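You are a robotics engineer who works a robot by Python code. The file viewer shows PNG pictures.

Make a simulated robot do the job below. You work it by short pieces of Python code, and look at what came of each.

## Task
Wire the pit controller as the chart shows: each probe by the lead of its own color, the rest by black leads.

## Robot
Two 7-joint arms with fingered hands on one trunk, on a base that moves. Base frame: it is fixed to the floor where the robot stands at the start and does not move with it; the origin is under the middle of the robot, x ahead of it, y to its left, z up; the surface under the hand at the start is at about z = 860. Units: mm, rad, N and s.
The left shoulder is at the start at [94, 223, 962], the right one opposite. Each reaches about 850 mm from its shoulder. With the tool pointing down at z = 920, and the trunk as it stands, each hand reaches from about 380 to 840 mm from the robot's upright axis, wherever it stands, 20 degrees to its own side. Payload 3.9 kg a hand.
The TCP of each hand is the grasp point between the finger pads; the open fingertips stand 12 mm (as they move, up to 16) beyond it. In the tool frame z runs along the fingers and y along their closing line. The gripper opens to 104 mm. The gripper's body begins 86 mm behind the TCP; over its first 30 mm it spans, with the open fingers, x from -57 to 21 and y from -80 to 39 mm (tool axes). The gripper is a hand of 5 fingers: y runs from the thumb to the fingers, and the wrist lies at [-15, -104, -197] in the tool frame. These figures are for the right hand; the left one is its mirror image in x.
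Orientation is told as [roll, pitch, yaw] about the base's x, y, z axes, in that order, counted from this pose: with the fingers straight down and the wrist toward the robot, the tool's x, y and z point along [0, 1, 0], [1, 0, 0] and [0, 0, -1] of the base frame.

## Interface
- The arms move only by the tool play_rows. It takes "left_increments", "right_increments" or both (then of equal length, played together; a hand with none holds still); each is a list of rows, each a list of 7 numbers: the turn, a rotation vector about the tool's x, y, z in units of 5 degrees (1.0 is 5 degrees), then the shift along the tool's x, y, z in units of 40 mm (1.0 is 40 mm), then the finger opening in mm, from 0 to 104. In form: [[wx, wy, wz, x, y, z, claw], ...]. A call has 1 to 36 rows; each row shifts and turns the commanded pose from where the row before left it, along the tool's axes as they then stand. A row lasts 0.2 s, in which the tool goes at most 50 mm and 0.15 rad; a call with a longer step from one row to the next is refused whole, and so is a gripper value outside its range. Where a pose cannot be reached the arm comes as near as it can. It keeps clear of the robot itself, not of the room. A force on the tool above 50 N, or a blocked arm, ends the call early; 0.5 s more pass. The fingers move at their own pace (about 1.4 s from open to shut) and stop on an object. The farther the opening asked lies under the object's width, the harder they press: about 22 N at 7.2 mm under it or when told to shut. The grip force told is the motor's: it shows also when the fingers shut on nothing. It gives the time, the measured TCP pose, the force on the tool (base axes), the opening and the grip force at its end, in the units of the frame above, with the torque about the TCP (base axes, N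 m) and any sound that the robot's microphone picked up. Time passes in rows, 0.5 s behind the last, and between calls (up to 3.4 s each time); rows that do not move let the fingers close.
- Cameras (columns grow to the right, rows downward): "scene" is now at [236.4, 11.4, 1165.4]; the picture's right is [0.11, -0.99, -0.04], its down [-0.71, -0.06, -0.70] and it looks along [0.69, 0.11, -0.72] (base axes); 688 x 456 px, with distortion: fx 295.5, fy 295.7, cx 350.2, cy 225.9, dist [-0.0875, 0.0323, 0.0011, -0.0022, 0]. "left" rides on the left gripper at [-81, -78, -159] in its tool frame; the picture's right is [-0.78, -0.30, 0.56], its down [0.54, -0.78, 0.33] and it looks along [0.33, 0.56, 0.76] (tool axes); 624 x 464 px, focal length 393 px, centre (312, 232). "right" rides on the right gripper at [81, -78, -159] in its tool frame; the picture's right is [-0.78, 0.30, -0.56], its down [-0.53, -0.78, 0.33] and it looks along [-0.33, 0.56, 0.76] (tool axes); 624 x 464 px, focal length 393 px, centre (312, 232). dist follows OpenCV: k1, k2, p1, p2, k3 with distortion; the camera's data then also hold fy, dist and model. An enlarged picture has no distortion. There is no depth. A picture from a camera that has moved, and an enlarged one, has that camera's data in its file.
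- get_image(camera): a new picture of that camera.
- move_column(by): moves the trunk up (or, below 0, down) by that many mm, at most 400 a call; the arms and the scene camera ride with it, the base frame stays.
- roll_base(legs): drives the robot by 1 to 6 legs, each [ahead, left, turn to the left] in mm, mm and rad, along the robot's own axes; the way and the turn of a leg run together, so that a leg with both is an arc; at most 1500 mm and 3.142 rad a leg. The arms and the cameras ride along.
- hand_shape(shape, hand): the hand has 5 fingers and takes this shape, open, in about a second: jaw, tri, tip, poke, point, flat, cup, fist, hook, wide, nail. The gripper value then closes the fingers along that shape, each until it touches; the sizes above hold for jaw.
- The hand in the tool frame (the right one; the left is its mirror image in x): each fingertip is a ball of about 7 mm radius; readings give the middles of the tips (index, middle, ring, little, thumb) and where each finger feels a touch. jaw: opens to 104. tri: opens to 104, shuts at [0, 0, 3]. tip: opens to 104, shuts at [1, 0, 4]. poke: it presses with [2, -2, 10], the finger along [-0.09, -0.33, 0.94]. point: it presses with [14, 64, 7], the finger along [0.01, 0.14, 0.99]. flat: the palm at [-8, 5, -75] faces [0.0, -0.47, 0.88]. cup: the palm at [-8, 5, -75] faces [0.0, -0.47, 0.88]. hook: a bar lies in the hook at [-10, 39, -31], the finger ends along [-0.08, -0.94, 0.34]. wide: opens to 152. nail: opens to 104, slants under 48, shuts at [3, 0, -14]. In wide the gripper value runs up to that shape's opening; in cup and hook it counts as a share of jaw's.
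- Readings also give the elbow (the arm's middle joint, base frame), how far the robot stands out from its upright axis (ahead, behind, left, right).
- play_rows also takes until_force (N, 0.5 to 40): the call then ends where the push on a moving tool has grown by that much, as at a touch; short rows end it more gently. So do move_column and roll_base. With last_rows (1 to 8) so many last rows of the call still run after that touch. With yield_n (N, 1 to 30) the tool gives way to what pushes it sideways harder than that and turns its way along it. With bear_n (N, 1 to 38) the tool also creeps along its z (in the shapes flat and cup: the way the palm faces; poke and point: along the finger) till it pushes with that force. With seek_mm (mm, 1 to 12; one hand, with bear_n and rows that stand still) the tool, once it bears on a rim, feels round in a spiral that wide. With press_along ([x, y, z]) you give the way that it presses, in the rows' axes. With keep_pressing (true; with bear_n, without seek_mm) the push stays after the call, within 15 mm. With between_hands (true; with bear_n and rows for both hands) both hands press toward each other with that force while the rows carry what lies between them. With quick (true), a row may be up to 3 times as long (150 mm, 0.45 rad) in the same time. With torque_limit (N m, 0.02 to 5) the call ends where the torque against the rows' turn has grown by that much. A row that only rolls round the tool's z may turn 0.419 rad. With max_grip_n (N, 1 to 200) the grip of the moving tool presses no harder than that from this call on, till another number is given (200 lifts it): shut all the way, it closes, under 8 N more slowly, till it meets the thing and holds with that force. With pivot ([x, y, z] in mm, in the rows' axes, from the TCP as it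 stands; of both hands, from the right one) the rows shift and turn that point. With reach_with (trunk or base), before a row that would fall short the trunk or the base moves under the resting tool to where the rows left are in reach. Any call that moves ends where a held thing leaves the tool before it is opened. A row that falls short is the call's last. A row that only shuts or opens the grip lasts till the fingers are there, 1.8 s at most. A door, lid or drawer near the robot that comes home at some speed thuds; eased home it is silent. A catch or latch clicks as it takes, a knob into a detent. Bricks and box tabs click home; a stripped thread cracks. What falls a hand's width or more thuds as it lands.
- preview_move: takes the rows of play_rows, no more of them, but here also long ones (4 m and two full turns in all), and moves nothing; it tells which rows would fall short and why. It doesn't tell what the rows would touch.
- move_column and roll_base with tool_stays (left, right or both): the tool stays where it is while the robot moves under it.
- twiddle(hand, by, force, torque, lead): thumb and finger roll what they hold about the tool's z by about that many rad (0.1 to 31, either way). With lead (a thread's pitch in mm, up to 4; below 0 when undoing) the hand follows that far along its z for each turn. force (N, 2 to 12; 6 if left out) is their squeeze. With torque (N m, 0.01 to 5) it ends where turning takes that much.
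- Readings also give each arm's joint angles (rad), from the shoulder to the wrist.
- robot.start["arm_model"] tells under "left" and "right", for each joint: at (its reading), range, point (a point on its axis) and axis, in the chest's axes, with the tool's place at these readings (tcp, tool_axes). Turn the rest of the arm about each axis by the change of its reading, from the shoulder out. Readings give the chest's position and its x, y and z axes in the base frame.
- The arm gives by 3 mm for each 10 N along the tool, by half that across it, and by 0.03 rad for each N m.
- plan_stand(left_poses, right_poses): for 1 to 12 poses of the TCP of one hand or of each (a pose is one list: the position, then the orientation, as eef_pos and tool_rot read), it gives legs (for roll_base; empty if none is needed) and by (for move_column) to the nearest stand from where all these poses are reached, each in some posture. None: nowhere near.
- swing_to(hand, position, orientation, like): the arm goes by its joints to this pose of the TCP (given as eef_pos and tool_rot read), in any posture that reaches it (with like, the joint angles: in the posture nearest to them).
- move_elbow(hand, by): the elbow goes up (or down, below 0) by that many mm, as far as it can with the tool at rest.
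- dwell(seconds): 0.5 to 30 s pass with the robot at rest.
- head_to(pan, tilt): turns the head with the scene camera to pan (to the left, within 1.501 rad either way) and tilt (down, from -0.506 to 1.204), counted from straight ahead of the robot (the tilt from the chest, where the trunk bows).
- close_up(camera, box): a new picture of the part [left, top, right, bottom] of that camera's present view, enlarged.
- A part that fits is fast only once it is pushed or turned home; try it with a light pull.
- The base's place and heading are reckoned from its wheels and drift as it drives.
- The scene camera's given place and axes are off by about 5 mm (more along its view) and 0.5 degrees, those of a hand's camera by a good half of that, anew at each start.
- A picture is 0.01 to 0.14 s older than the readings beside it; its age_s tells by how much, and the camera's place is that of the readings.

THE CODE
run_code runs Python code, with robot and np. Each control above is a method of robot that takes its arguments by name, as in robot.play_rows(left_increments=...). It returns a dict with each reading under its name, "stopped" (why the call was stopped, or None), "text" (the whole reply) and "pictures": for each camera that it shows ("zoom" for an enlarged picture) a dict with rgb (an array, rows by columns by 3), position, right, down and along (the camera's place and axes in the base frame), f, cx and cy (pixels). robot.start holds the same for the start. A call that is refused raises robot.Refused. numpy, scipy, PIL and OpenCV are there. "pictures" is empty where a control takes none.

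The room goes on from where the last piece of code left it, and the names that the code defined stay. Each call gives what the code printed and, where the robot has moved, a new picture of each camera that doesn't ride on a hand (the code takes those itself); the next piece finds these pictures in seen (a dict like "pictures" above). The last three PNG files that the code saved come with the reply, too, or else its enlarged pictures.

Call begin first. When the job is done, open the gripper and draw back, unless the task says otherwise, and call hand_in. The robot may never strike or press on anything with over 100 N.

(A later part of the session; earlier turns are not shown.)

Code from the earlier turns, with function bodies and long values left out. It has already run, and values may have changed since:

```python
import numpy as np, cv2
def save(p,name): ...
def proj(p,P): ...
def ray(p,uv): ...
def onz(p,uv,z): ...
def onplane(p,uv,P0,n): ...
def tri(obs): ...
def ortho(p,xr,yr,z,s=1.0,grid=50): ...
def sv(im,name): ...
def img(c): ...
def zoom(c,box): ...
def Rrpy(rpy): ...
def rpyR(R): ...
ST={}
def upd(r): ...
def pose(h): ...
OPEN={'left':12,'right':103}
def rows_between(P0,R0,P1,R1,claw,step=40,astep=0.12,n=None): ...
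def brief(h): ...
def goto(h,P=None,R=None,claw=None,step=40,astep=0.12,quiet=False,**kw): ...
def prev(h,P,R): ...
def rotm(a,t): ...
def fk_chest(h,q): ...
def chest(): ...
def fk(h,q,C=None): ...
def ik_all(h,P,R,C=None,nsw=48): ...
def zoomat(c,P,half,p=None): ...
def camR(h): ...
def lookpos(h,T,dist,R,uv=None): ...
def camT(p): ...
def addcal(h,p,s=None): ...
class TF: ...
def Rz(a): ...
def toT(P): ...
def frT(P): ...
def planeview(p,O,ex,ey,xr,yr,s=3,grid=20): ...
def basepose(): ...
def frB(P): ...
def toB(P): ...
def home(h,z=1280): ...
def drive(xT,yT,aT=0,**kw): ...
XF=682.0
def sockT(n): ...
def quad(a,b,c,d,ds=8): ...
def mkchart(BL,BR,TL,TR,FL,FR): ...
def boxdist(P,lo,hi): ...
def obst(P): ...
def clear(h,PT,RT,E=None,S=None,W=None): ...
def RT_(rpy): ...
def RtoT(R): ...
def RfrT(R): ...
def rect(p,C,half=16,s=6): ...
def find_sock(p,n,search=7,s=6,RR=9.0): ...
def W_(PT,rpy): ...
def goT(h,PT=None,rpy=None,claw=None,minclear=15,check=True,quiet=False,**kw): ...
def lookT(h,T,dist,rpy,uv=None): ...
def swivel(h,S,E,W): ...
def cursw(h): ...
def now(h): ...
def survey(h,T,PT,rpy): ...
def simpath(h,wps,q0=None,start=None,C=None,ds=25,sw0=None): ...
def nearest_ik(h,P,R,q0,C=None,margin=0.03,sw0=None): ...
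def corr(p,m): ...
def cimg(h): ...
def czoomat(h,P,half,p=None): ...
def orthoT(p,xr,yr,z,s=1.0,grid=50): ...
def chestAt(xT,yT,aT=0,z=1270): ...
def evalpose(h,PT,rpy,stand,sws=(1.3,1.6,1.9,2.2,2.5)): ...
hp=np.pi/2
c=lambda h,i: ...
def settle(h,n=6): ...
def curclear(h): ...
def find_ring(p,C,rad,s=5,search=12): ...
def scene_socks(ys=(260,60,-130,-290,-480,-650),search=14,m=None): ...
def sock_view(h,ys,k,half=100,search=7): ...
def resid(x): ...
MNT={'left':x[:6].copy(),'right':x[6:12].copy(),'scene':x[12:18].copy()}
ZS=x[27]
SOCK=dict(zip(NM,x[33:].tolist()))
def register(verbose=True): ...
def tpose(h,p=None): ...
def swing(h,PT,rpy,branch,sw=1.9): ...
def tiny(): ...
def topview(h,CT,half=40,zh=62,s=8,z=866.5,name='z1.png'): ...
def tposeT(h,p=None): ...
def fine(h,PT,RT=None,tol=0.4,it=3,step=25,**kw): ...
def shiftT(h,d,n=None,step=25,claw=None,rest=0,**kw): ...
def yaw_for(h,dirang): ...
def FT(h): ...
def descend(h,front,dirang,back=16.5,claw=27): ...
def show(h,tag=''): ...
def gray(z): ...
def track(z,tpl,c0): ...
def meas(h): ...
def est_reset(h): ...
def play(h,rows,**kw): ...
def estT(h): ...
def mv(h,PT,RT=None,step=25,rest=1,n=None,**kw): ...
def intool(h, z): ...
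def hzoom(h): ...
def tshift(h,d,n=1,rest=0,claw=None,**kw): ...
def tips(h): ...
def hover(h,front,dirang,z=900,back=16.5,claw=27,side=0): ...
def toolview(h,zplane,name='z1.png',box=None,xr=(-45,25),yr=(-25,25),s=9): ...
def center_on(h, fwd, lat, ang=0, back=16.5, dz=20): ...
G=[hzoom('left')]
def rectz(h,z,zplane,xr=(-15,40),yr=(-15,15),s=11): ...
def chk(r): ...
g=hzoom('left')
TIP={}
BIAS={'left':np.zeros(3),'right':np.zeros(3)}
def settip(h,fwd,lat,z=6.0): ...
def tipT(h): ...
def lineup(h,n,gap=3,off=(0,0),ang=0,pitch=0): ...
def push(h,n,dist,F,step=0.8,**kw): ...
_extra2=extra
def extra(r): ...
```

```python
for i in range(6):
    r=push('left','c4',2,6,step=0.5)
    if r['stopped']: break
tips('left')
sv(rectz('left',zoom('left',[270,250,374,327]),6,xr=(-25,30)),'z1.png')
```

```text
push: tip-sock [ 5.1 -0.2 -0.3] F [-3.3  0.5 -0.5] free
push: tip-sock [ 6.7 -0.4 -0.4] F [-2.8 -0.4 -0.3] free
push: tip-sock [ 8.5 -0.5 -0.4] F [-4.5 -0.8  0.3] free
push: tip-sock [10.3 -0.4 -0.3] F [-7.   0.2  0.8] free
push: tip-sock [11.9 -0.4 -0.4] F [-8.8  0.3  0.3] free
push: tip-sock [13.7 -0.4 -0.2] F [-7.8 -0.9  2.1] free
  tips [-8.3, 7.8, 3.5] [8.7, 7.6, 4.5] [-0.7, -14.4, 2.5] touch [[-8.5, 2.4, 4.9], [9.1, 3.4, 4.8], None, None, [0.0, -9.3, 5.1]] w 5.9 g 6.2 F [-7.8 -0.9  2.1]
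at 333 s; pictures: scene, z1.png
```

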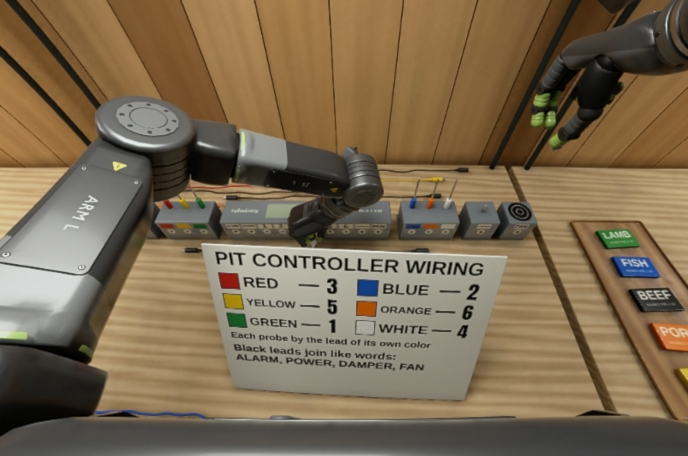

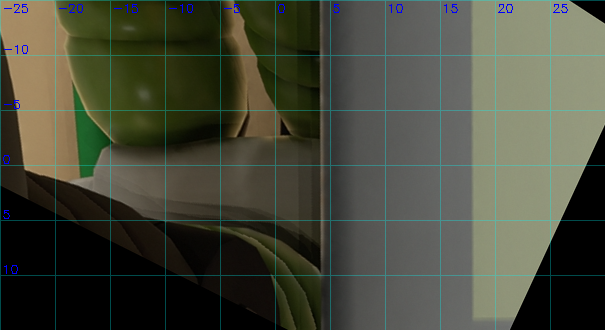

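```python
tshift('left',[0,0,0],n=2,claw=0,max_grip_n=20); tips('left')
for i in range(6):
    r=push('left','c4',1.5,10,step=0.5)
    if r['stopped'] or FT('left')[0]<-20: break
tips('left')
sv(rectz('left',zoom('left',[270,250,374,327]),6,xr=(-25,30)),'z1.png')
```

```text
tips [-7.5, 7.3, 3.1] [7.0, 6.3, 3.0] [-0.1, -13.9, 2.7] touch [[-8.0, 3.1, 4.6], [7.0, 3.5, 4.0], None, None, [0.0, -9.9, 4.3]] w 5.2 g 19.8 F [-7.4 -0.1  1.5]
push: tip-sock [14.7 -0.4 -0.1] F [-10.7   0.3   2.1] free
push: tip-sock [15.9 -0.4 -0.1] F [-14.1   1.2   3.1] free
push: tip-sock [17.  -0.3 -0. ] F [-13.5   1.6   3.3] free
push: tip-sock [14.8 -0.3  0. ] F [-15.5   0.4   1.8] free
push: tip-sock [16.5  0.   0.5] F [-14.4  -0.7   3.8] free
push: tip-sock [17.6  0.2  0.7] F [-15.4  -0.8   2.6] free
  tips [-6.7, 7.2, 4.2] [10.6, 6.9, 3.6] [1.5, -12.0, 3.0] touch [[-6.3, 3.2, 5.0], [10.8, 3.4, 3.6], None, None, [2.5, -7.7, 4.8]] w 4.3 g 20.2 F [-15.4  -0.8   2.6]
at 340 s; pictures: scene, z1.png
```

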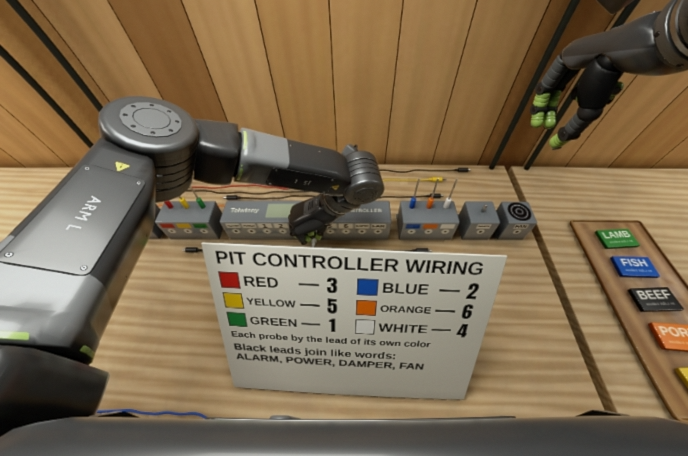

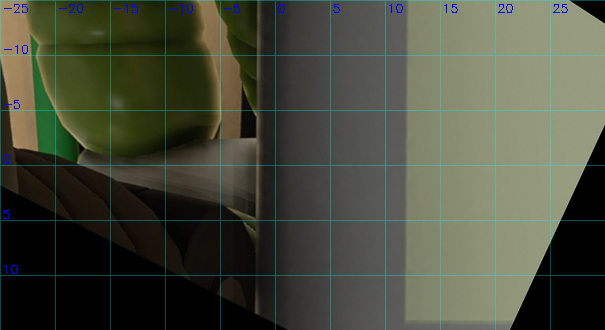

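```python
shiftT('left',[-3,0,0],n=3,rest=1); tips('left')
rpy=[-0.35,0,0.5]
P=lookT('right',[675,-213,900],430,rpy,uv=(150,230)); print(P,P+Rrpy(rpy)@camR('right')[0])
print(simpath('right',[W_([P[0],P[1],1200],rpy),W_(P,rpy)]))
print(simpath('right',[W_([620,-540,1200],[-0.35,0,0.6]),W_([620,-540,1020],[-0.35,0,0.6])]))
tiny()
```

```text
tips [-6.7, 7.2, 4.2] [10.6, 6.9, 3.6] [1.5, -12.0, 3.0] touch [[-6.8, 3.3, 4.9], [11.3, 2.6, 4.4], None, None, [1.5, -7.6, 4.7]] w 4.3 g 20.1 F [-10.5  -1.3   3. ]
[ 587.   -253.96 1146.64] [ 455.93 -176.73 1268.23]
{'ok': True, 'jump': 0.05, 'q': array([ 1.64,  0.1 , -1.39,  2.04, -2.14,  1.88, -1.97]), 'sw': 1.52, 'dsw': 0.03, 'E': array([ 565., -542., 1294.]), 'worst': {'chart': (59.0, 'h12')}}
{'ok': True, 'jump': 0.09, 'q': array([ 1.26,  1.2 , -1.46,  2.38, -2.43,  1.18, -2.53]), 'sw': 1.55, 'dsw': 0.03, 'E': array([ 370., -827., 1228.]), 'worst': {'chart': (-7.3, 'h23'), 'needle': (69.2, 'h2')}}
at 340 s; pictures: scene, t.png
```

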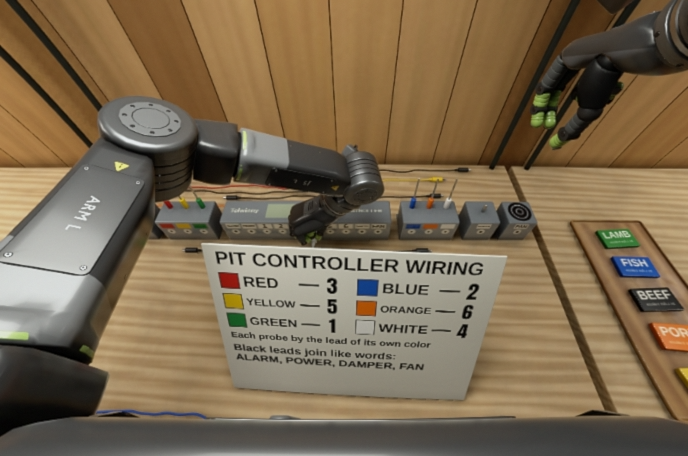

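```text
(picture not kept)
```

```python
shiftT('left',[-2.5,0,0],n=3,rest=1); tips('left')
tshift('left',[0,0,0],n=2,claw=19,max_grip_n=200); tips('left')
shiftT('left',[-3,0,0],n=1); shiftT('left',[0,0,30],step=10); now('left')
def gapview(h,n,name='z1.png'):
    sg=1 if h=='left' else -1
    goT(h,[598,SOCK[n]+sg*30,950],[0,0,sg*hp],quiet=True); upd(robot.dwell(seconds=0.5))
    p=img(h); z=corr(zoomat(h,frT([665,SOCK[n],ZS]),60,corr(p,MNT[h])),MNT[h])
    im=orthoT(z,(630,695),(SOCK[n]-30,SOCK[n]+30),ZS,8,10)
    if name: sv(im,name)
    return im,p
im,p=gapview('left','c4'); now('left'); save(p,'z2.png')
```

```text
tips [-6.7, 7.2, 4.2] [10.6, 6.9, 3.6] [1.5, -12.0, 3.0] touch [[-7.1, 2.0, 4.7], [9.7, 2.3, 4.3], None, None, [0.9, -8.2, 5.2]] w 4.3 g 20.7 F [-9.  -0.9  2.9]
  tips [-10.0, 19.1, 3.9] [9.2, 17.4, 3.8] [-0.3, -18.2, 3.3] touch [[-18.2, 31.0, -21.7], None, None, None, None] w 18.7 g 0.0 F [-3.1 -0.4 -0.1]
left T [ 666.5 -209.9  935.9] rpy [-0.002, 0.0, 1.575] F [-0.6 -0.5 -0.4] w 17.5 g 0.1 sw 1.92 q [ 1.58  0.14 -2.01  1.48 -1.67  1.76 -0.22] {'chart': (76.2, 'upper'), 'box': (3.1, 'h1'), 'table': (75.9, 'h0')}
left T [ 597.9 -181.7  948.7] rpy [0.001, -0.005, 1.565] F [-0.8  0.8 -0.1] w 17.8 g 0.0 sw 1.96 q [ 1.66  0.24 -2.06  1.82 -1.61  1.74 -0.  ] {'chart': (29.7, 'h11'), 'box': (70.1, 'h1')}
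at 348 s; pictures: scene, z1.png, z2.png
```

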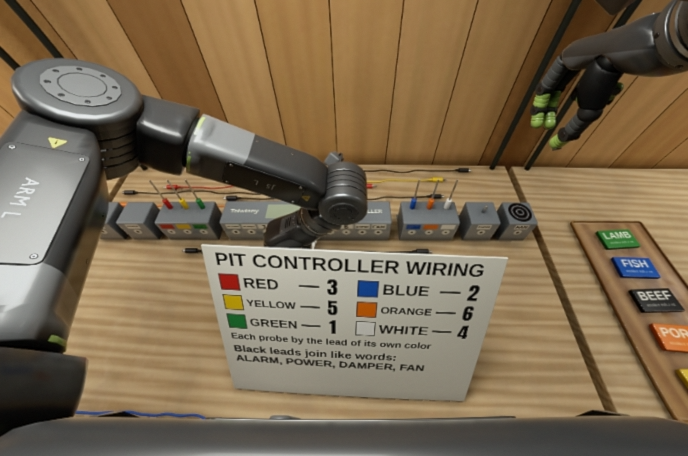

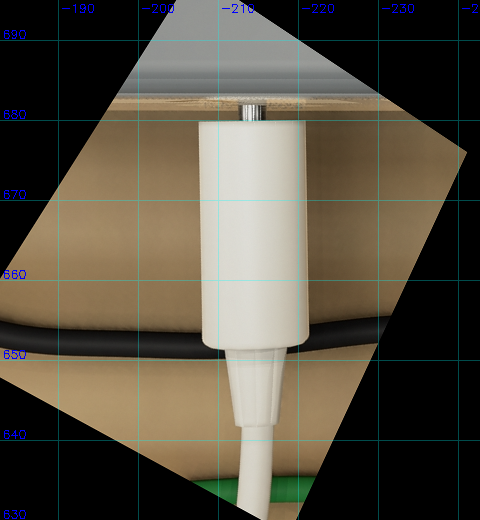

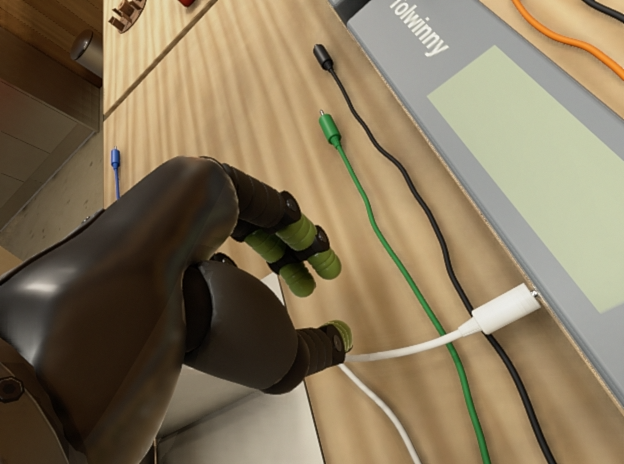

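```python
def shape(h,s,claw):
    if ST[h+'_shape']!=s: upd(robot.hand_shape(shape=s,hand=h))
    OPEN[h]=claw; tshift(h,[0,0,0],n=1,max_grip_n=200); tshift(h,[0,0,0],n=2)
def seat(h,n,gap=2,back=19,Fmax=20,grip=22):
    sg=1 if h=='left' else -1; R=Rrpy([0,0,sg*hp]); y=SOCK[n]+sg*0.7; x=XF-gap-back
    goT(h,[625,y,965],R,quiet=True); shape(h,'tip',20)
    goT(h,[x,y,930],R,quiet=True,minclear=-3); mv(h,[x,y,920],R)
    r=mv(h,[x,y,903.5],R,step=3,until_force=4)
    if r['stopped']: print('seat: stopped on the way down',estT(h)[0]); tips(h); return
    tshift(h,[0,0,0],n=2,claw=0,max_grip_n=grip); tips(h)
    x0=estT(h)[0][0]
    for i in range(12):
        r=shiftT(h,[1.2,0,0],n=2,rest=1); F=FT(h); print('   x %.1f F %s'%(toT(meas(h)[0])[0]-x0,F.round(1)))
        if r['stopped'] or F[0]<-Fmax: break
    tips(h)
seat('left','c4')
sv(rectz('left',zoom('left',[270,250,374,327]),4,xr=(-25,30)),'z1.png')
```

```text
tips [-2.3, 10.1, 2.5] [8.5, -3.3, -51.6] [-0.2, -10.8, 2.6] touch [[-2.2, 5.7, 2.2], None, None, None, [0.2, -6.2, 0.8]] w 10.5 g 22.1 F [-0.9 -0.3  0.1]
   x 0.8 F [-2.7 -0.9  0.3]
   x 0.7 F [-4.4 -0.1  0.1]
   x 0.3 F [-6.6  0.6  0. ]
   x 0.5 F [-9.   1.6 -0.9]
   x 1.0 F [-10.6   0.4  -0.8]
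  >> ['heard: snap']
   x 2.6 F [-9.   1.   0.6]
   x 3.7 F [-10.4   0.4   0.4]
   x 3.5 F [-12.    0.7  -0.1]
   x 3.1 F [-13.5   0.1   0.1]
   x 3.0 F [-15.5   0.7   0.8]
   x 3.4 F [-17.    0.7   0.9]
   x 6.5 F [-16.   -1.4   0.9]
  tips [-0.4, 10.3, 5.0] [9.0, -3.0, -59.5] [3.5, -9.9, 1.8] touch [[-1.4, 7.5, 3.7], None, None, None, [3.8, -4.8, 0.5]] w 8.2 g 21.9 F [-16.   -1.4   0.9]
at 366 s; pictures: scene, z1.png
```

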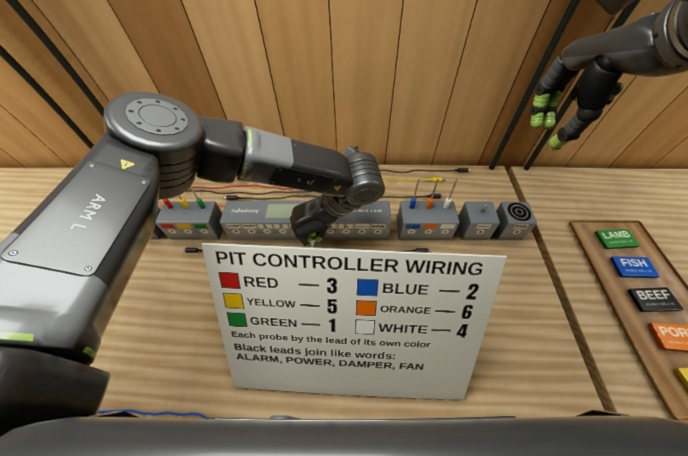

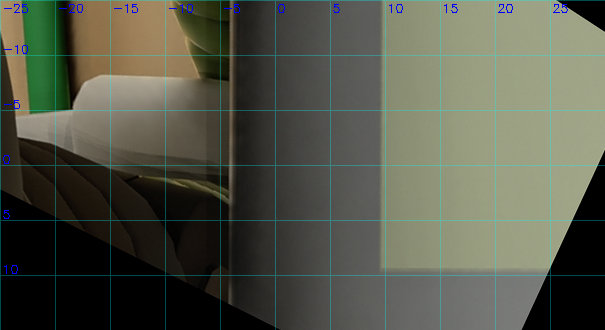

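```python
def unload(h,tol=2.0):
    for i in range(6):
        F=FT(h)[0]
        if F>-tol: break
        shiftT(h,[max(F*0.45,-6),0,0],n=2,rest=1)
def letgo(h,claw=20):
    unload(h); tshift(h,[0,0,0],n=2,claw=claw,max_grip_n=200)
    shiftT(h,[-3,0,0],n=1); r=shiftT(h,[0,0,32],step=8,until_force=6)
    if r['stopped']: print('letgo stopped'); tips(h)
    est_reset(h)
letgo('left')
im,p=gapview('left','c4'); now('left')
goT('left',[620,-150,1200],[0,0,hp],quiet=True); goT('left',[600,60,1230],[0,0,1.3],quiet=True)
shape('left','tri',27)
goT('right',[610,-380,1190],[0,0,0]); upd(robot.dwell(seconds=0.5))
p=cimg('right'); sv(orthoT(p,(480,760),(-620,120),865,1.6),'z2.png')
```

```text
left T [ 596.7 -182.   952. ] rpy [0.003, 0.0, 1.566] F [ 0.3 -0.8  0. ] w 21.7 g 0.2 sw 1.95 q [ 1.66  0.24 -2.06  1.83 -1.61  1.74 -0.  ] {'chart': (28.9, 'h11'), 'box': (72.1, 'h1')}
right T [ 609.8 -378.7 1191.5] rpy [-0.001, 0.005, -0.001] F [ 0.  -0.5  0. ] w 24.8 g 0.0 sw 1.92 q [ 2.18  0.6  -1.76  2.21 -1.72  1.43 -1.51] {}
at 385 s; pictures: scene, z1.png, z2.png
```

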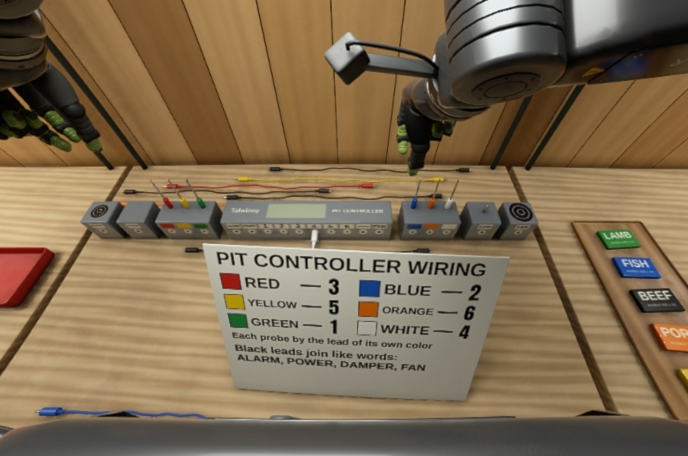

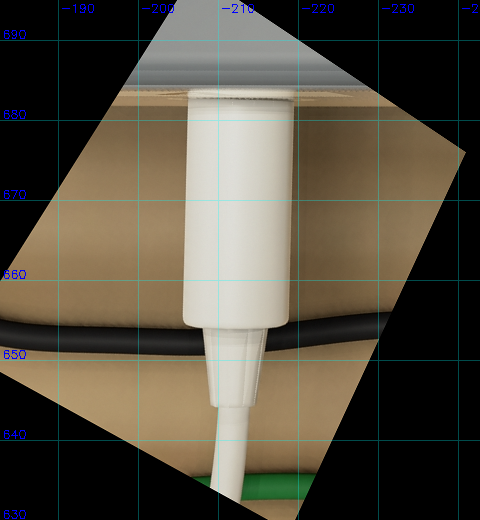

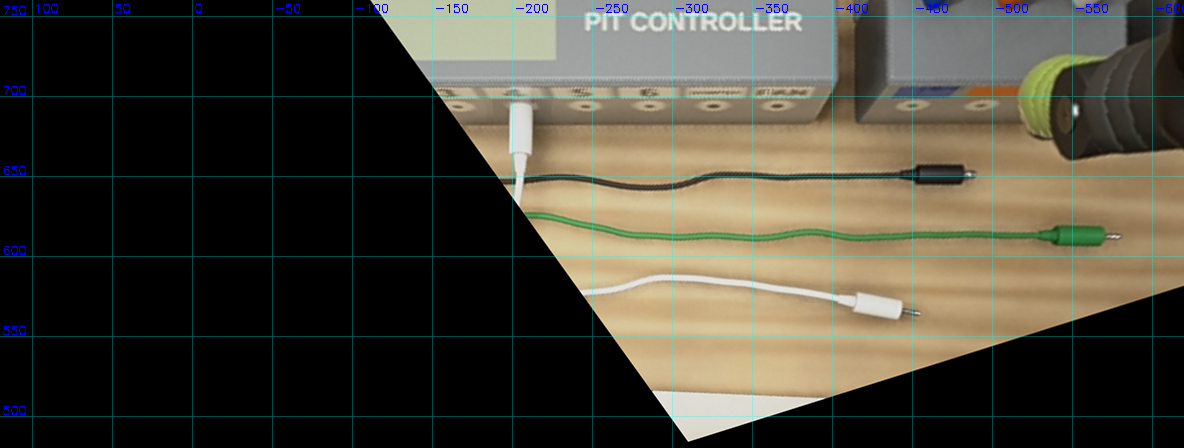

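```python
def down(h,PT,rpy,zs=None,minclear=8,step=40):
    # stepwise vertical descent with clearance checks of the real posture
    z0=estT(h)[0][2]; n=int(np.ceil(abs(z0-PT[2])/60))
    for z in np.linspace(z0,PT[2],n+1)[1:]:
        chk(goT(h,[PT[0],PT[1],z],rpy,quiet=True,minclear=minclear,step=step))
def hover(h,front,dirang,z=897,back=16,claw=27,ztop=None,minclear=8):
    d=np.array([np.cos(dirang),np.sin(dirang)]); c=np.array(front,float)-back*d
    rpy=[0,0,yaw_for(h,dirang)]; P=estT(h)[0]
    chk(goT(h,[c[0],c[1],ztop or P[2]],rpy,claw=claw,quiet=True,minclear=minclear))
    down(h,[c[0],c[1],z],rpy,minclear=minclear)
    mv(h,[c[0],c[1],z],Rrpy(rpy),rest=2); now(h)
    return toolview(h,estT(h)[0][2]-865.7)
goT('right',[620,-430,1190],[0,0,-1.6])
goT('right',[590,-430,1120],[0,0,-2.6])
hover('right',[566.5,-442.5],-1.71,ztop=1100);
```

```text
right T [ 619.2 -431.7 1188.7] rpy [0.001, -0.004, -1.596] F [-0.3  0.4  0.6] w 24.8 g 0.0 sw 2.33 q [ 2.34  0.24 -2.12  1.76 -1.08  1.81 -0.35] {}
right T [ 590.  -428.2 1120.4] rpy [0.005, -0.002, -2.606] F [ 0.5  0.1 -0.4] w 24.8 g 0.0 sw 2.32 q [ 2.18  0.25 -2.25  1.63 -0.66  1.7   0.44] {'chart': (57.8, 'h10')}
right T [ 568.8 -426.9  896.8] rpy [0.002, -0.003, 3.002] F [-0.2 -0.6 -0.2] w 26.8 g 0.1 sw 2.08 q [ 1.61  0.41 -2.2   1.55 -0.87  1.25  0.96] {'chart': (16.9, 'h3'), 'box': (67.3, 'h14'), 'needle': (41.0, 'h22'), 'table': (36.9, 'h0')}
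at 397 s; pictures: scene, z1.png
```

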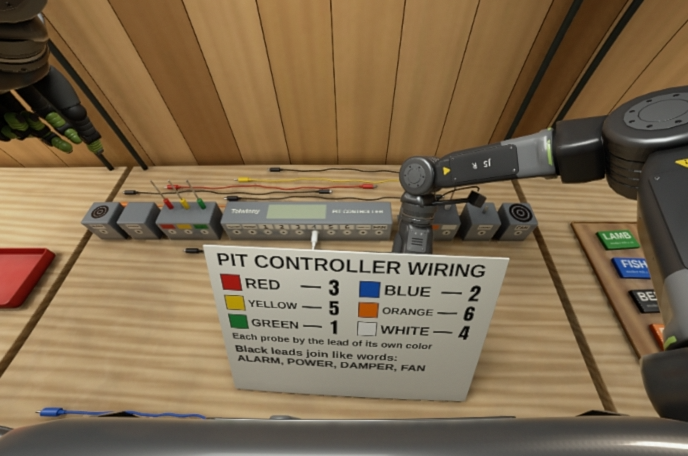

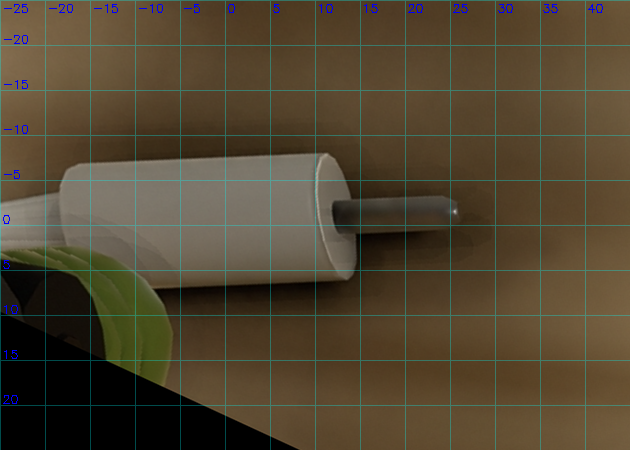

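```python
GP={}
def pzoom(h): return zoom(h,[286,248,390,325] if h=='left' else [234,248,338,325])
def grasp(h,fwd,lat,ang=0,back=16,grip=6,lift=20):
    z=estT(h)[0][2]
    center_on(h,fwd,lat,ang,back=back,dz=z-877)
    r=tshift(h,[0,0,0],n=9,bear_n=4); zt=estT(h)[0][2]; print('touch z %.1f'%zt); tips(h)
    if zt>875.5: raise RuntimeError('fingers stand high')
    r=tshift(h,[0,0,0],n=3,claw=0,max_grip_n=grip,bear_n=4); tips(h)
    GP[h]=(pzoom(h),estT(h)[0][2])
    chk(shiftT(h,[0,0,lift],step=5,rest=1)); tips(h)
def preins(h,n,x=632):
    sg=1 if h=='left' else -1
    chk(goT(h,[x,SOCK[n]+sg*2.5,950],[0,0,sg*hp],step=25,astep=0.08,quiet=True,minclear=8))
    chk(goT(h,[x,SOCK[n]+sg*2.5,906],[0,0,sg*hp],step=15,quiet=True,minclear=3)); mv(h,[x,SOCK[n]+sg*2.5,906],Rrpy([0,0,sg*hp]),rest=2); now(h); tips(h)
    g=pzoom(h); sv(np.vstack([rectz(h,GP[h][0],6,xr=(-20,38),yr=(-12,14)),rectz(h,g,6,xr=(-20,38),yr=(-12,14))]),'z1.png')
grasp('right',12.3,-1.0,-0.04)
chk(shiftT('right',[10,0,50],step=15))
chk(goT('right',[610,-480,950],[0,0,-2.3],step=25,astep=0.08,quiet=True,minclear=8))
preins('right','white')
```

```text
touch z 871.3
  tips [9.2, 20.4, 4.0] [-8.4, 21.2, 3.9] [0.1, -20.9, 3.0] touch [[11.2, 21.8, 11.2], None, None, None, [4.0, -25.1, 11.5]] w 27.8 g 0.0 F [-0.1 -0.2  3.6]
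  tips [9.0, 8.2, 4.8] [-8.4, 9.1, 4.5] [-0.4, -15.4, 2.8] touch [[7.8, 4.7, 7.1], [-10.6, 4.6, 8.2], None, None, [2.6, -13.0, 8.0]] w 3.9 g 6.3 F [-0.2  0.4  5. ]
  tips [9.4, 9.2, 4.5] [-8.2, 8.9, 3.6] [-0.1, -14.0, 3.0] touch [[9.4, 2.8, 4.1], [-9.4, 4.2, 3.5], None, None, [-0.1, -8.1, 4.1]] w 5.9 g 6.4 F [-0.4  0.5 -0.1]
right T [ 631.9 -521.3  906.2] rpy [-0.001, 0.001, -1.575] F [-0.4 -0.3 -1.5] w 7.0 g 6.0 sw 2.06 q [ 1.64  0.45 -2.23  1.79 -1.78  1.58 -0.18] {'chart': (67.3, 'fore'), 'box': (32.3, 'h3'), 'needle': (19.2, 'h23'), 'table': (46.2, 'h1')}
  tips [7.9, 8.3, 4.3] [-8.7, 9.0, 4.0] [-0.2, -13.9, 3.5] touch [[7.5, 3.6, 4.4], [-9.0, 3.5, 4.2], None, None, [0.3, -7.6, 4.4]] w 7.0 g 6.0 F [-0.4 -0.3 -1.5]
at 411 s; pictures: scene, z1.png
```

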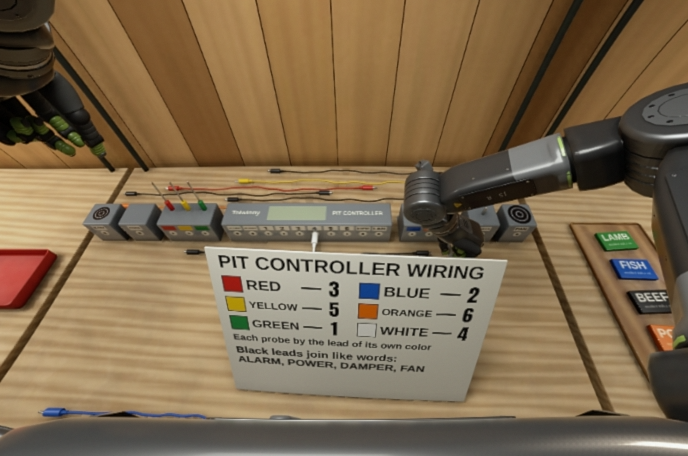

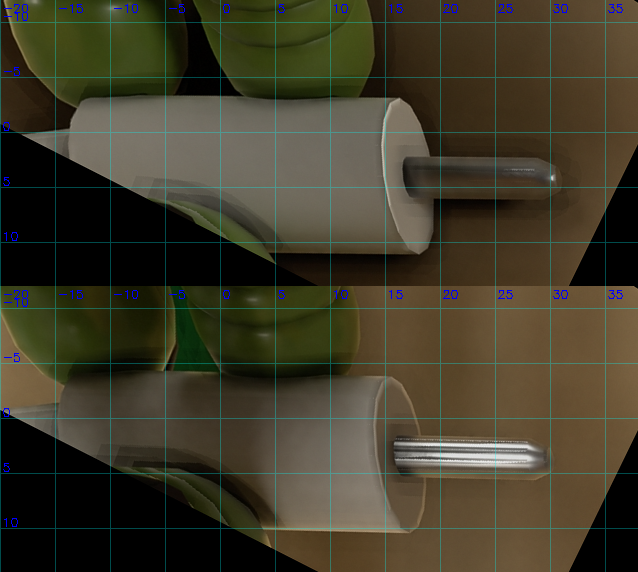

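```python
def heard(r): return [l for l in r['text'].split('\n') if l.startswith('heard')]
def depth(h,n):
    P,R=meas(h); return toT(P+R@TIP[h])[0]-XF
def enter(h,n,off=(0,0),ang=0,pitch=0):
    lineup(h,n,gap=2.5,off=off,ang=ang,pitch=pitch); F0=FT(h)
    log=[]
    for i in range(9):
        r=shiftT(h,[1.2,0,0],n=2,rest=2); F=FT(h); d=depth(h,n); log.append((round(d,1),F.round(1).tolist()))
        if F[0]<-4.2 or (d>4 and i>3): break
    print('enter',n,off,log)
    return d>3.0 and i>=5
def drivein(h,n,grip=18,Fmax=15):
    tshift(h,[0,0,0],n=2,claw=0,max_grip_n=grip); log=[]; snap=0
    for i in range(16):
        r=shiftT(h,[1.5,0,0],n=2,rest=1); F=FT(h); P=toT(meas(h)[0]); log.append((round(XF-P[0],1),round(F[0],1)))
        if snap: break
        if heard(r): snap=1
        if r['stopped'] or F[0]<-Fmax or XF-P[0]<15: break
    print('drive',log); tips(h); return snap
settip('right',30.0,3.7)
ok=enter('right','white',ang=0.01); print(ok)
sv(rectz('right',pzoom('right'),6,xr=(-20,38),yr=(-12,14)),'z1.png')
if ok: print(drivein('right','white'))
```

```text
enter white (0, 0) [(np.float64(-2.6), [0.0, 0.2, 0.4]), (np.float64(-0.3), [-0.7, 0.2, 0.3]), (np.float64(1.2), [-1.0, 1.0, -0.3]), (np.float64(1.1), [-2.2, 0.4, -0.7]), (np.float64(2.0), [-2.3, -0.6, 1.0]), (np.float64(3.0), [-4.5, -1.3, 0.8])]
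True
drive [(np.float64(25.7), np.float64(-5.4)), (np.float64(24.0), np.float64(-3.7)), (np.float64(23.3), np.float64(-6.6)), (np.float64(23.3), np.float64(-8.8)), (np.float64(23.0), np.float64(-8.8)), (np.float64(22.5), np.float64(-12.0)), (np.float64(21.9), np.float64(-11.8)), (np.float64(21.1), np.float64(-10.8)), (np.float64(20.0), np.float64(-13.2)), (np.float64(19.0), np.float64(-15.3))]
  tips [6.8, 7.4, 3.5] [-8.2, 7.0, 2.3] [-0.9, -12.7, 2.9] touch [[6.7, 3.1, 4.5], [-8.9, 4.1, 4.5], None, None, [-0.9, -7.8, 5.3]] w 4.0 g 18.2 F [-15.3   1.3   3.4]
0
at 427 s; pictures: scene, z1.png
```

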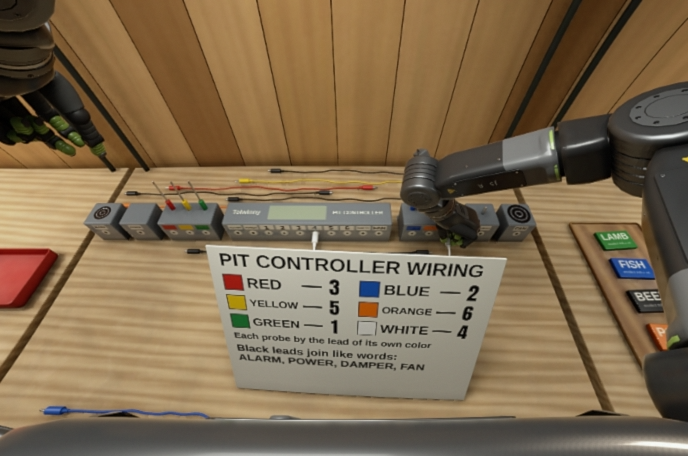

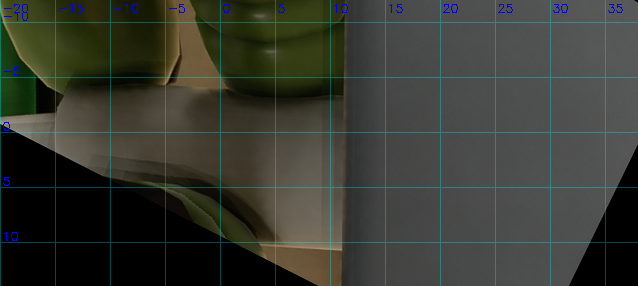

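```python
def fmt(log): return ' '.join('%.1f:%.0f'%(a,b) for a,b in log)
def seat(h,n,gap=3,back=19,Fmax=19,grip=22,zt=905):
    sg=1 if h=='left' else -1; R=Rrpy([0,0,sg*hp]); y=SOCK[n]+sg*0.7; x=XF-gap-back
    goT(h,[625,y,965],R,quiet=True); shape(h,'tip',20)
    goT(h,[x,y,930],R,quiet=True,minclear=-3); mv(h,[x,y,920],R)
    r=mv(h,[x,y,zt],R,step=3,until_force=4)
    if r['stopped']: print('seat: stopped on the way down',estT(h)[0]); tips(h); return 0
    tshift(h,[0,0,0],n=2,claw=0,max_grip_n=grip); tips(h)
    log=[]; snap=0
    for i in range(20):
        r=shiftT(h,[1.4,0,0],n=2,rest=1); F=FT(h); P=toT(meas(h)[0]); log.append((XF-P[0],F[0]))
        if snap: break
        if heard(r): snap=1
        if r['stopped'] or F[0]<-Fmax or XF-P[0]<11: break
    print('seat',n,'snap',snap,fmt(log),F.round(1)); return snap
letgo('right')
im,p=gapview('right','white',None)
s=seat('right','white',gap=3.5); letgo('right')
im2,p=gapview('right','white',None); sv(np.hstack([im,im2]),'z1.png')
```

```text
tips [0.8, 8.2, 3.8] [-8.7, -2.0, -53.3] [1.4, -10.5, 3.3] touch [[0.3, 5.7, 4.8], None, None, None, [0.3, -7.1, 5.5]] w 5.8 g 21.7 F [-1.2  0.7  1.6]
  >> ['heard: snap']
seat white snap 1 21.7:-2 21.2:-4 21.1:-6 20.6:-7 19.9:-10 20.0:-14 19.4:-14 18.5:-15 16.8:-14 16.8:-16 [-15.7   0.5   3.6]
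at 459 s; pictures: scene, z1.png
```

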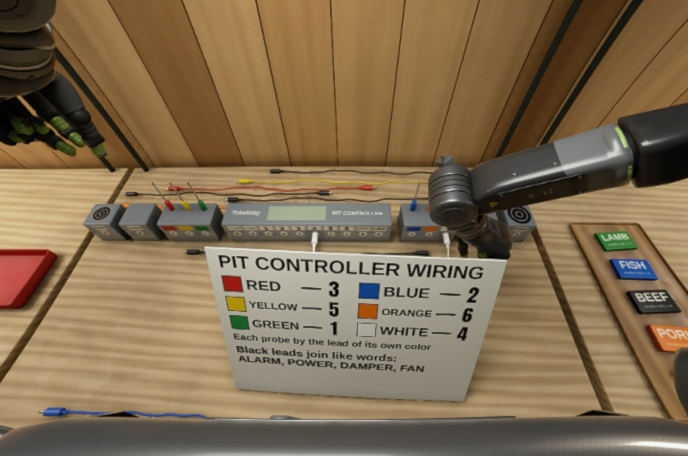

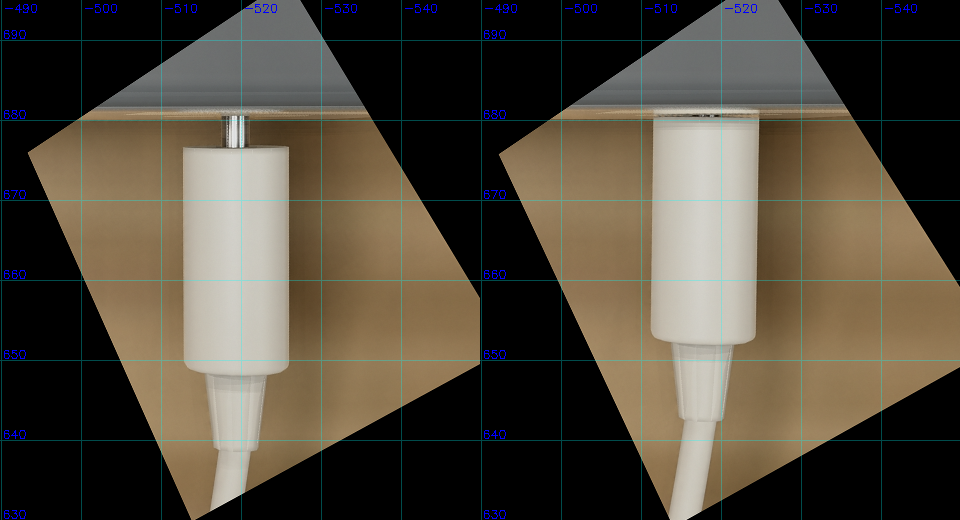

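```python
def up(h,z=1200,x=620):
    P,R=estT(h); chk(goT(h,[max(P[0],x),P[1],z],quiet=True,minclear=5))
def handmask(h):
    m=np.zeros((464,624),np.uint8)
    poly=np.array([(0,260),(170,150),(230,150),(300,190),(350,260),(360,350),(300,410),(190,380),(150,464),(0,464)])
    if h=='right': poly=np.c_[623-poly[:,0],poly[:,1]]
    cv2.fillPoly(m,[poly.astype(np.int32)],1); return m
def mosaic(ps,xr=(430,960),yr=(-760,380),z=865,s=1.3,name='z1.png'):
    out=None;best=None
    for h,p in ps:
        q=dict(p); im=orthoT(q,xr,yr,z,s,0)
        q['rgb']=np.dstack([(1-handmask(h))*255 if h!='scene' else np.full(p['rgb'].shape[:2],255)]*3).astype(np.uint8); ok=orthoT(q,xr,yr,z,s,0)[...,0]>250
        xs=np.arange(xr[1],xr[0],-1/s); ys=np.arange(yr[1],yr[0],-1/s); X,Y=np.meshgrid(xs,ys,indexing='ij'); c=toT(p['position'])
        w=np.where(ok,1/(np.hypot(X-c[0],Y-c[1])+100)*(0.05 if h=='scene' else 1),0)
        if out is None: out=im*ok[...,None];best=w
        else: m=w>best; out[m]=im[m]; best=np.maximum(best,w)
    out=np.ascontiguousarray(out.astype(np.uint8)); ov=out.copy()
    for x in range(int(np.ceil(xr[0]/50)*50),int(xr[1]),50):
        r=int((xr[1]-x)*s); cv2.line(ov,(0,r),(out.shape[1],r),(0,255,255),1)
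    for y in range(int(np.ceil(yr[0]/50)*50),int(yr[1]),50):
        c=int((yr[1]-y)*s); cv2.line(ov,(c,0),(c,out.shape[0]),(0,255,255),1)
    out=cv2.addWeighted(out,0.8,ov,0.2,0)
    for x in range(int(np.ceil(xr[0]/50)*50),int(xr[1]),50): cv2.putText(out,str(x),(2,int((xr[1]-x)*s)-2),0,0.4,(255,255,0),1)
    for y in range(int(np.ceil(yr[0]/50)*50),int(yr[1]),50): cv2.putText(out,str(y),(int((yr[1]-y)*s)+2,12),0,0.4,(0,0,255),1)
    if name: sv(out,name)
    return out
def snap(h): upd(robot.dwell(seconds=0.5)); return (h,cimg(h))
up('right'); shape('right','tri',27)
ps=[]
goT('right',[630,-560,1190],[0,0,-0.5],quiet=True); ps.append(snap('right'))
goT('right',[630,-330,1190],[0,0,-0.5],quiet=True); ps.append(snap('right'))
goT('right',[620,-560,1230],[0,0,-0.8],quiet=True)
goT('left',[630,-60,1190],[0,0,0.5],quiet=True); ps.append(snap('left'))
goT('left',[630,130,1190],[0,0,0.6]); ps.append(snap('left'))
mosaic(ps,xr=(430,760),yr=(-700,200),s=1.5);
```

```text
left T [ 630.6  130.3 1189.5] rpy [0.003, 0.003, 0.591] F [ 0.1  0.2 -0.6] w 28.0 g 0.1 sw 1.48 q [ 2.42  1.43 -2.1   2.07 -1.92  1.55 -1.98] {}
at 477 s; pictures: scene, z1.png
```

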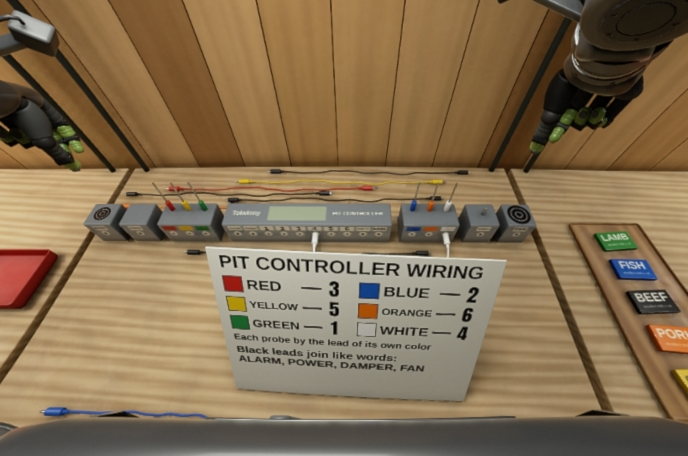

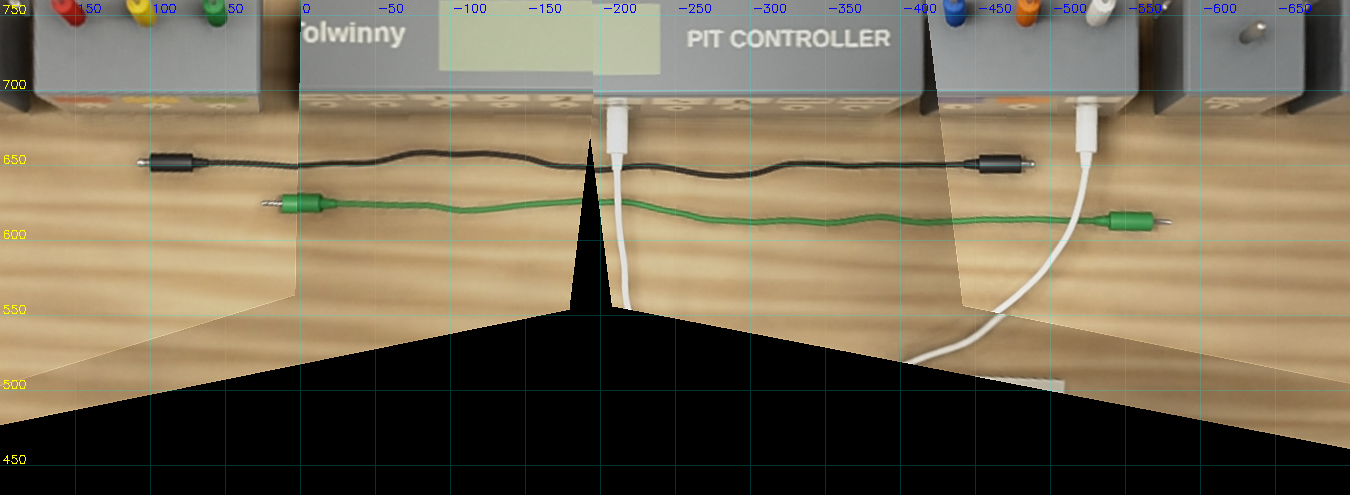

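```python
goT('right',[600,-600,1230],[0,0,-1.0],quiet=True)
goT('left',[600,60,1200],[0,0,hp],quiet=True)
drive(230,-130,until_force=15); register()
shape('left','tip',4)
for P in ([640,0,873],[580,0,873]): evalpose('left',P,[0,0,hp],(230,-130),sws=(1.7,1.9,2.1))
evalpose('left',[570,0,872],[0,0,np.pi+0.3],(230,-130),sws=(1.7,1.9,2.1))
evalpose('left',[540,400,890],[0,0,np.pi],(230,-130),sws=(1.7,1.9,2.1))
evalpose('right',[590,-130,872],[0,0,-np.pi],(230,-130),sws=(1.7,1.9,2.1))
evalpose('right',[660,-101,905],[0,0,-hp],(230,-130),sws=(1.7,1.9,2.1))
upd(robot.head_to(pan=0.6,tilt=0.9)); S=cimg('scene'); sv(orthoT(S,(270,760),(-150,750),862,1.1),'z1.png')
```

```text
base T [ 231.59 -130.81    0.  ] -0.006 stop None []
reg n=21 shift [ 0.89 -2.46 -1.21] rms 0.12 base [ 231. -129.    0.]
left [640, 0, 873] [0.   0.   1.57] (230, -130) reach 477
   sw 1.7 [[1.56, 1.21, -1.81, 2.95], [1.56, -1.93, 1.81, -0.19]] {'box': (24.0, 'h3')}
   sw 1.9 [[1.56, -1.8, 1.69, -0.16]] {'box': (24.0, 'h3')}
   sw 2.1 [[1.56, -1.68, 1.56, -0.13]] {'box': (24.0, 'h3')}
left [580, 0, 873] [0.   0.   1.57] (230, -130) reach 430
   sw 1.7 [[1.77, -1.91, 1.84, -0.0]] {'chart': (12.7, 'h22')}
   sw 1.9 [[1.77, -1.8, 1.71, 0.04]] {'chart': (12.7, 'h22')}
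   sw 2.1 [[1.77, -1.64, 1.5, 0.07]] {'chart': (12.7, 'h22')}
left [570, 0, 872] [0.   0.   3.44] (230, -130) reach 485
   sw 1.7 [[1.52, 1.99, -1.38, -1.99], [1.52, -1.15, 1.38, 1.15]] {'needle': (31.8, 'h22')}
   sw 1.9 [[1.52, 2.13, -1.27, -2.05], [1.52, -1.01, 1.27, 1.09]] {'needle': (31.8, 'h22')}
   sw 2.1 [[1.52, 2.28, -1.17, -2.13], [1.52, -0.86, 1.17, 1.01]] {'needle': (31.8, 'h22')}
left [540, 400, 890] [0.   0.   3.14] (230, -130) reach 531
   sw 1.7 [[1.27, -1.63, 1.85, 0.08]] {}
   sw 1.9 [[1.27, -1.49, 1.74, 0.08]] {}
   sw 2.1 [[1.27, -1.36, 1.64, 0.06]] {}
right [590, -130, 872] [ 0.    0.   -3.14] (230, -130) reach 551
   sw 1.7 [[1.15, 2.01, -1.53, -2.14], [1.15, -1.13, 1.53, 1.0]] {'chart': (5.3, 'upper')}
   sw 1.9 [[1.15, 2.24, -1.4, -2.22], [1.15, -0.91, 1.4, 0.93]] {'chart': (20.8, 'h2')}
   sw 2.1 [[1.15, 2.39, -1.33, -2.28], [1.15, -0.75, 1.33, 0.86]] {'chart': (20.8, 'h2')}
right [660, -101, 905] [ 0.    0.   -1.57] (230, -130) reach 565
   sw 1.7 [[1.05, 1.33, -1.88, 2.87], [1.05, -1.81, 1.88, -0.28]] {'chart': (15.2, 'upper'), 'box': (4.0, 'h3')}
   sw 1.9 [[1.05, 1.56, -1.74, 2.88], [1.05, -1.58, 1.74, -0.26]] {'box': (4.0, 'h3')}
   sw 2.1 [[1.05, 1.71, -1.65, 2.88], [1.05, -1.44, 1.65, -0.26]] {'box': (4.0, 'h3')}
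at 495 s; pictures: scene, z1.png
```

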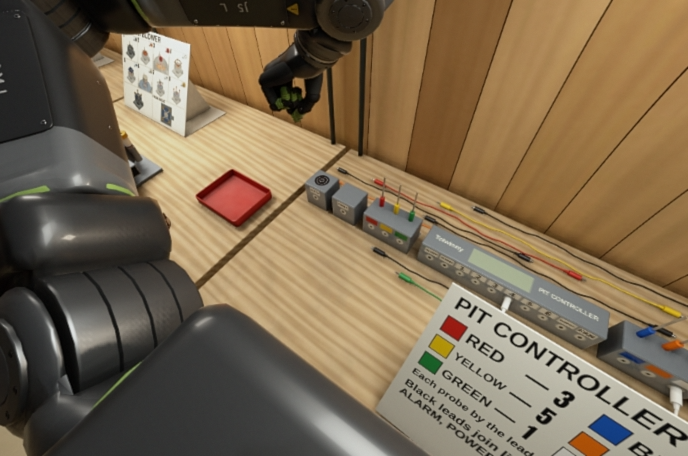

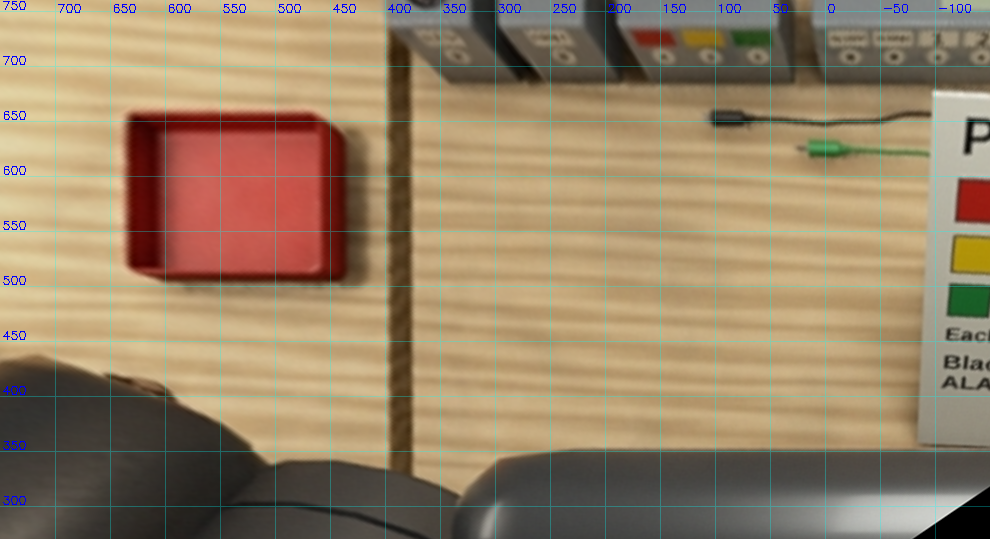

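```python
def rake(h,x0,y,x1,z=874.5):
    sg=1 if h=='left' else -1; rpy=[0,0,sg*hp]
    P=estT(h)[0]; chk(goT(h,[min(x0,650),y,P[2]],rpy,quiet=True)); down(h,[min(x0,650),y,950],rpy,minclear=3)
    chk(goT(h,[x0,y,900],rpy,quiet=True,minclear=-8,step=15)); mv(h,[x0,y,892],Rrpy(rpy)); now(h)
    r=mv(h,[x0,y,z],Rrpy(rpy),step=2,until_force=3); print(estT(h)[0],r['stopped']); tips(h)
    if r['stopped']: return False
    r=mv(h,[x1,y,z],Rrpy(rpy),step=3,until_force=6); now(h)
    shiftT(h,[3,0,0],n=1); shiftT(h,[8,0,50],step=15); return True
rake('left',640,-1,588)
goT('left',[625,40,1020],[0,0,hp],quiet=True); shape('left','tri',27)
h,p=snap('left'); sv(orthoT(p,(480,700),(-150,200),865.7,3,10*5),'z1.png')
```

```text
left T [640.6  -0.9 892.9] rpy [0.002, 0.001, 1.575] F [0.2 0.5 0. ] w 4.7 g 0.1 sw 2.02 q [ 1.58  0.2  -2.16  1.61 -1.68  1.62 -0.12] {'chart': (71.4, 'fore'), 'box': (23.5, 'h3'), 'needle': (61.7, 'h6'), 'table': (32.9, 'h1')}
[640.    -0.99 874.34] None
  tips [0.0, 8.6, 3.7] [9.0, -3.2, -47.2] [-0.1, -9.8, 3.0] touch [[-1.7, 6.4, 5.0], None, None, None, [0.9, -5.4, 2.5]] w 4.7 g 0.1 F [-0.5 -0.   0.7]
left T [589.1  -0.7 873.3] rpy [0.002, -0.002, 1.567] F [-0.6  0.6  0.1] w 4.7 g 0.0 sw 1.93 q [ 1.49  0.23 -2.14  1.76 -1.76  1.66  0.03] {'chart': (21.9, 'h22'), 'box': (73.6, 'h6'), 'table': (13.3, 'h1')}
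at 518 s; pictures: scene, z1.png
```

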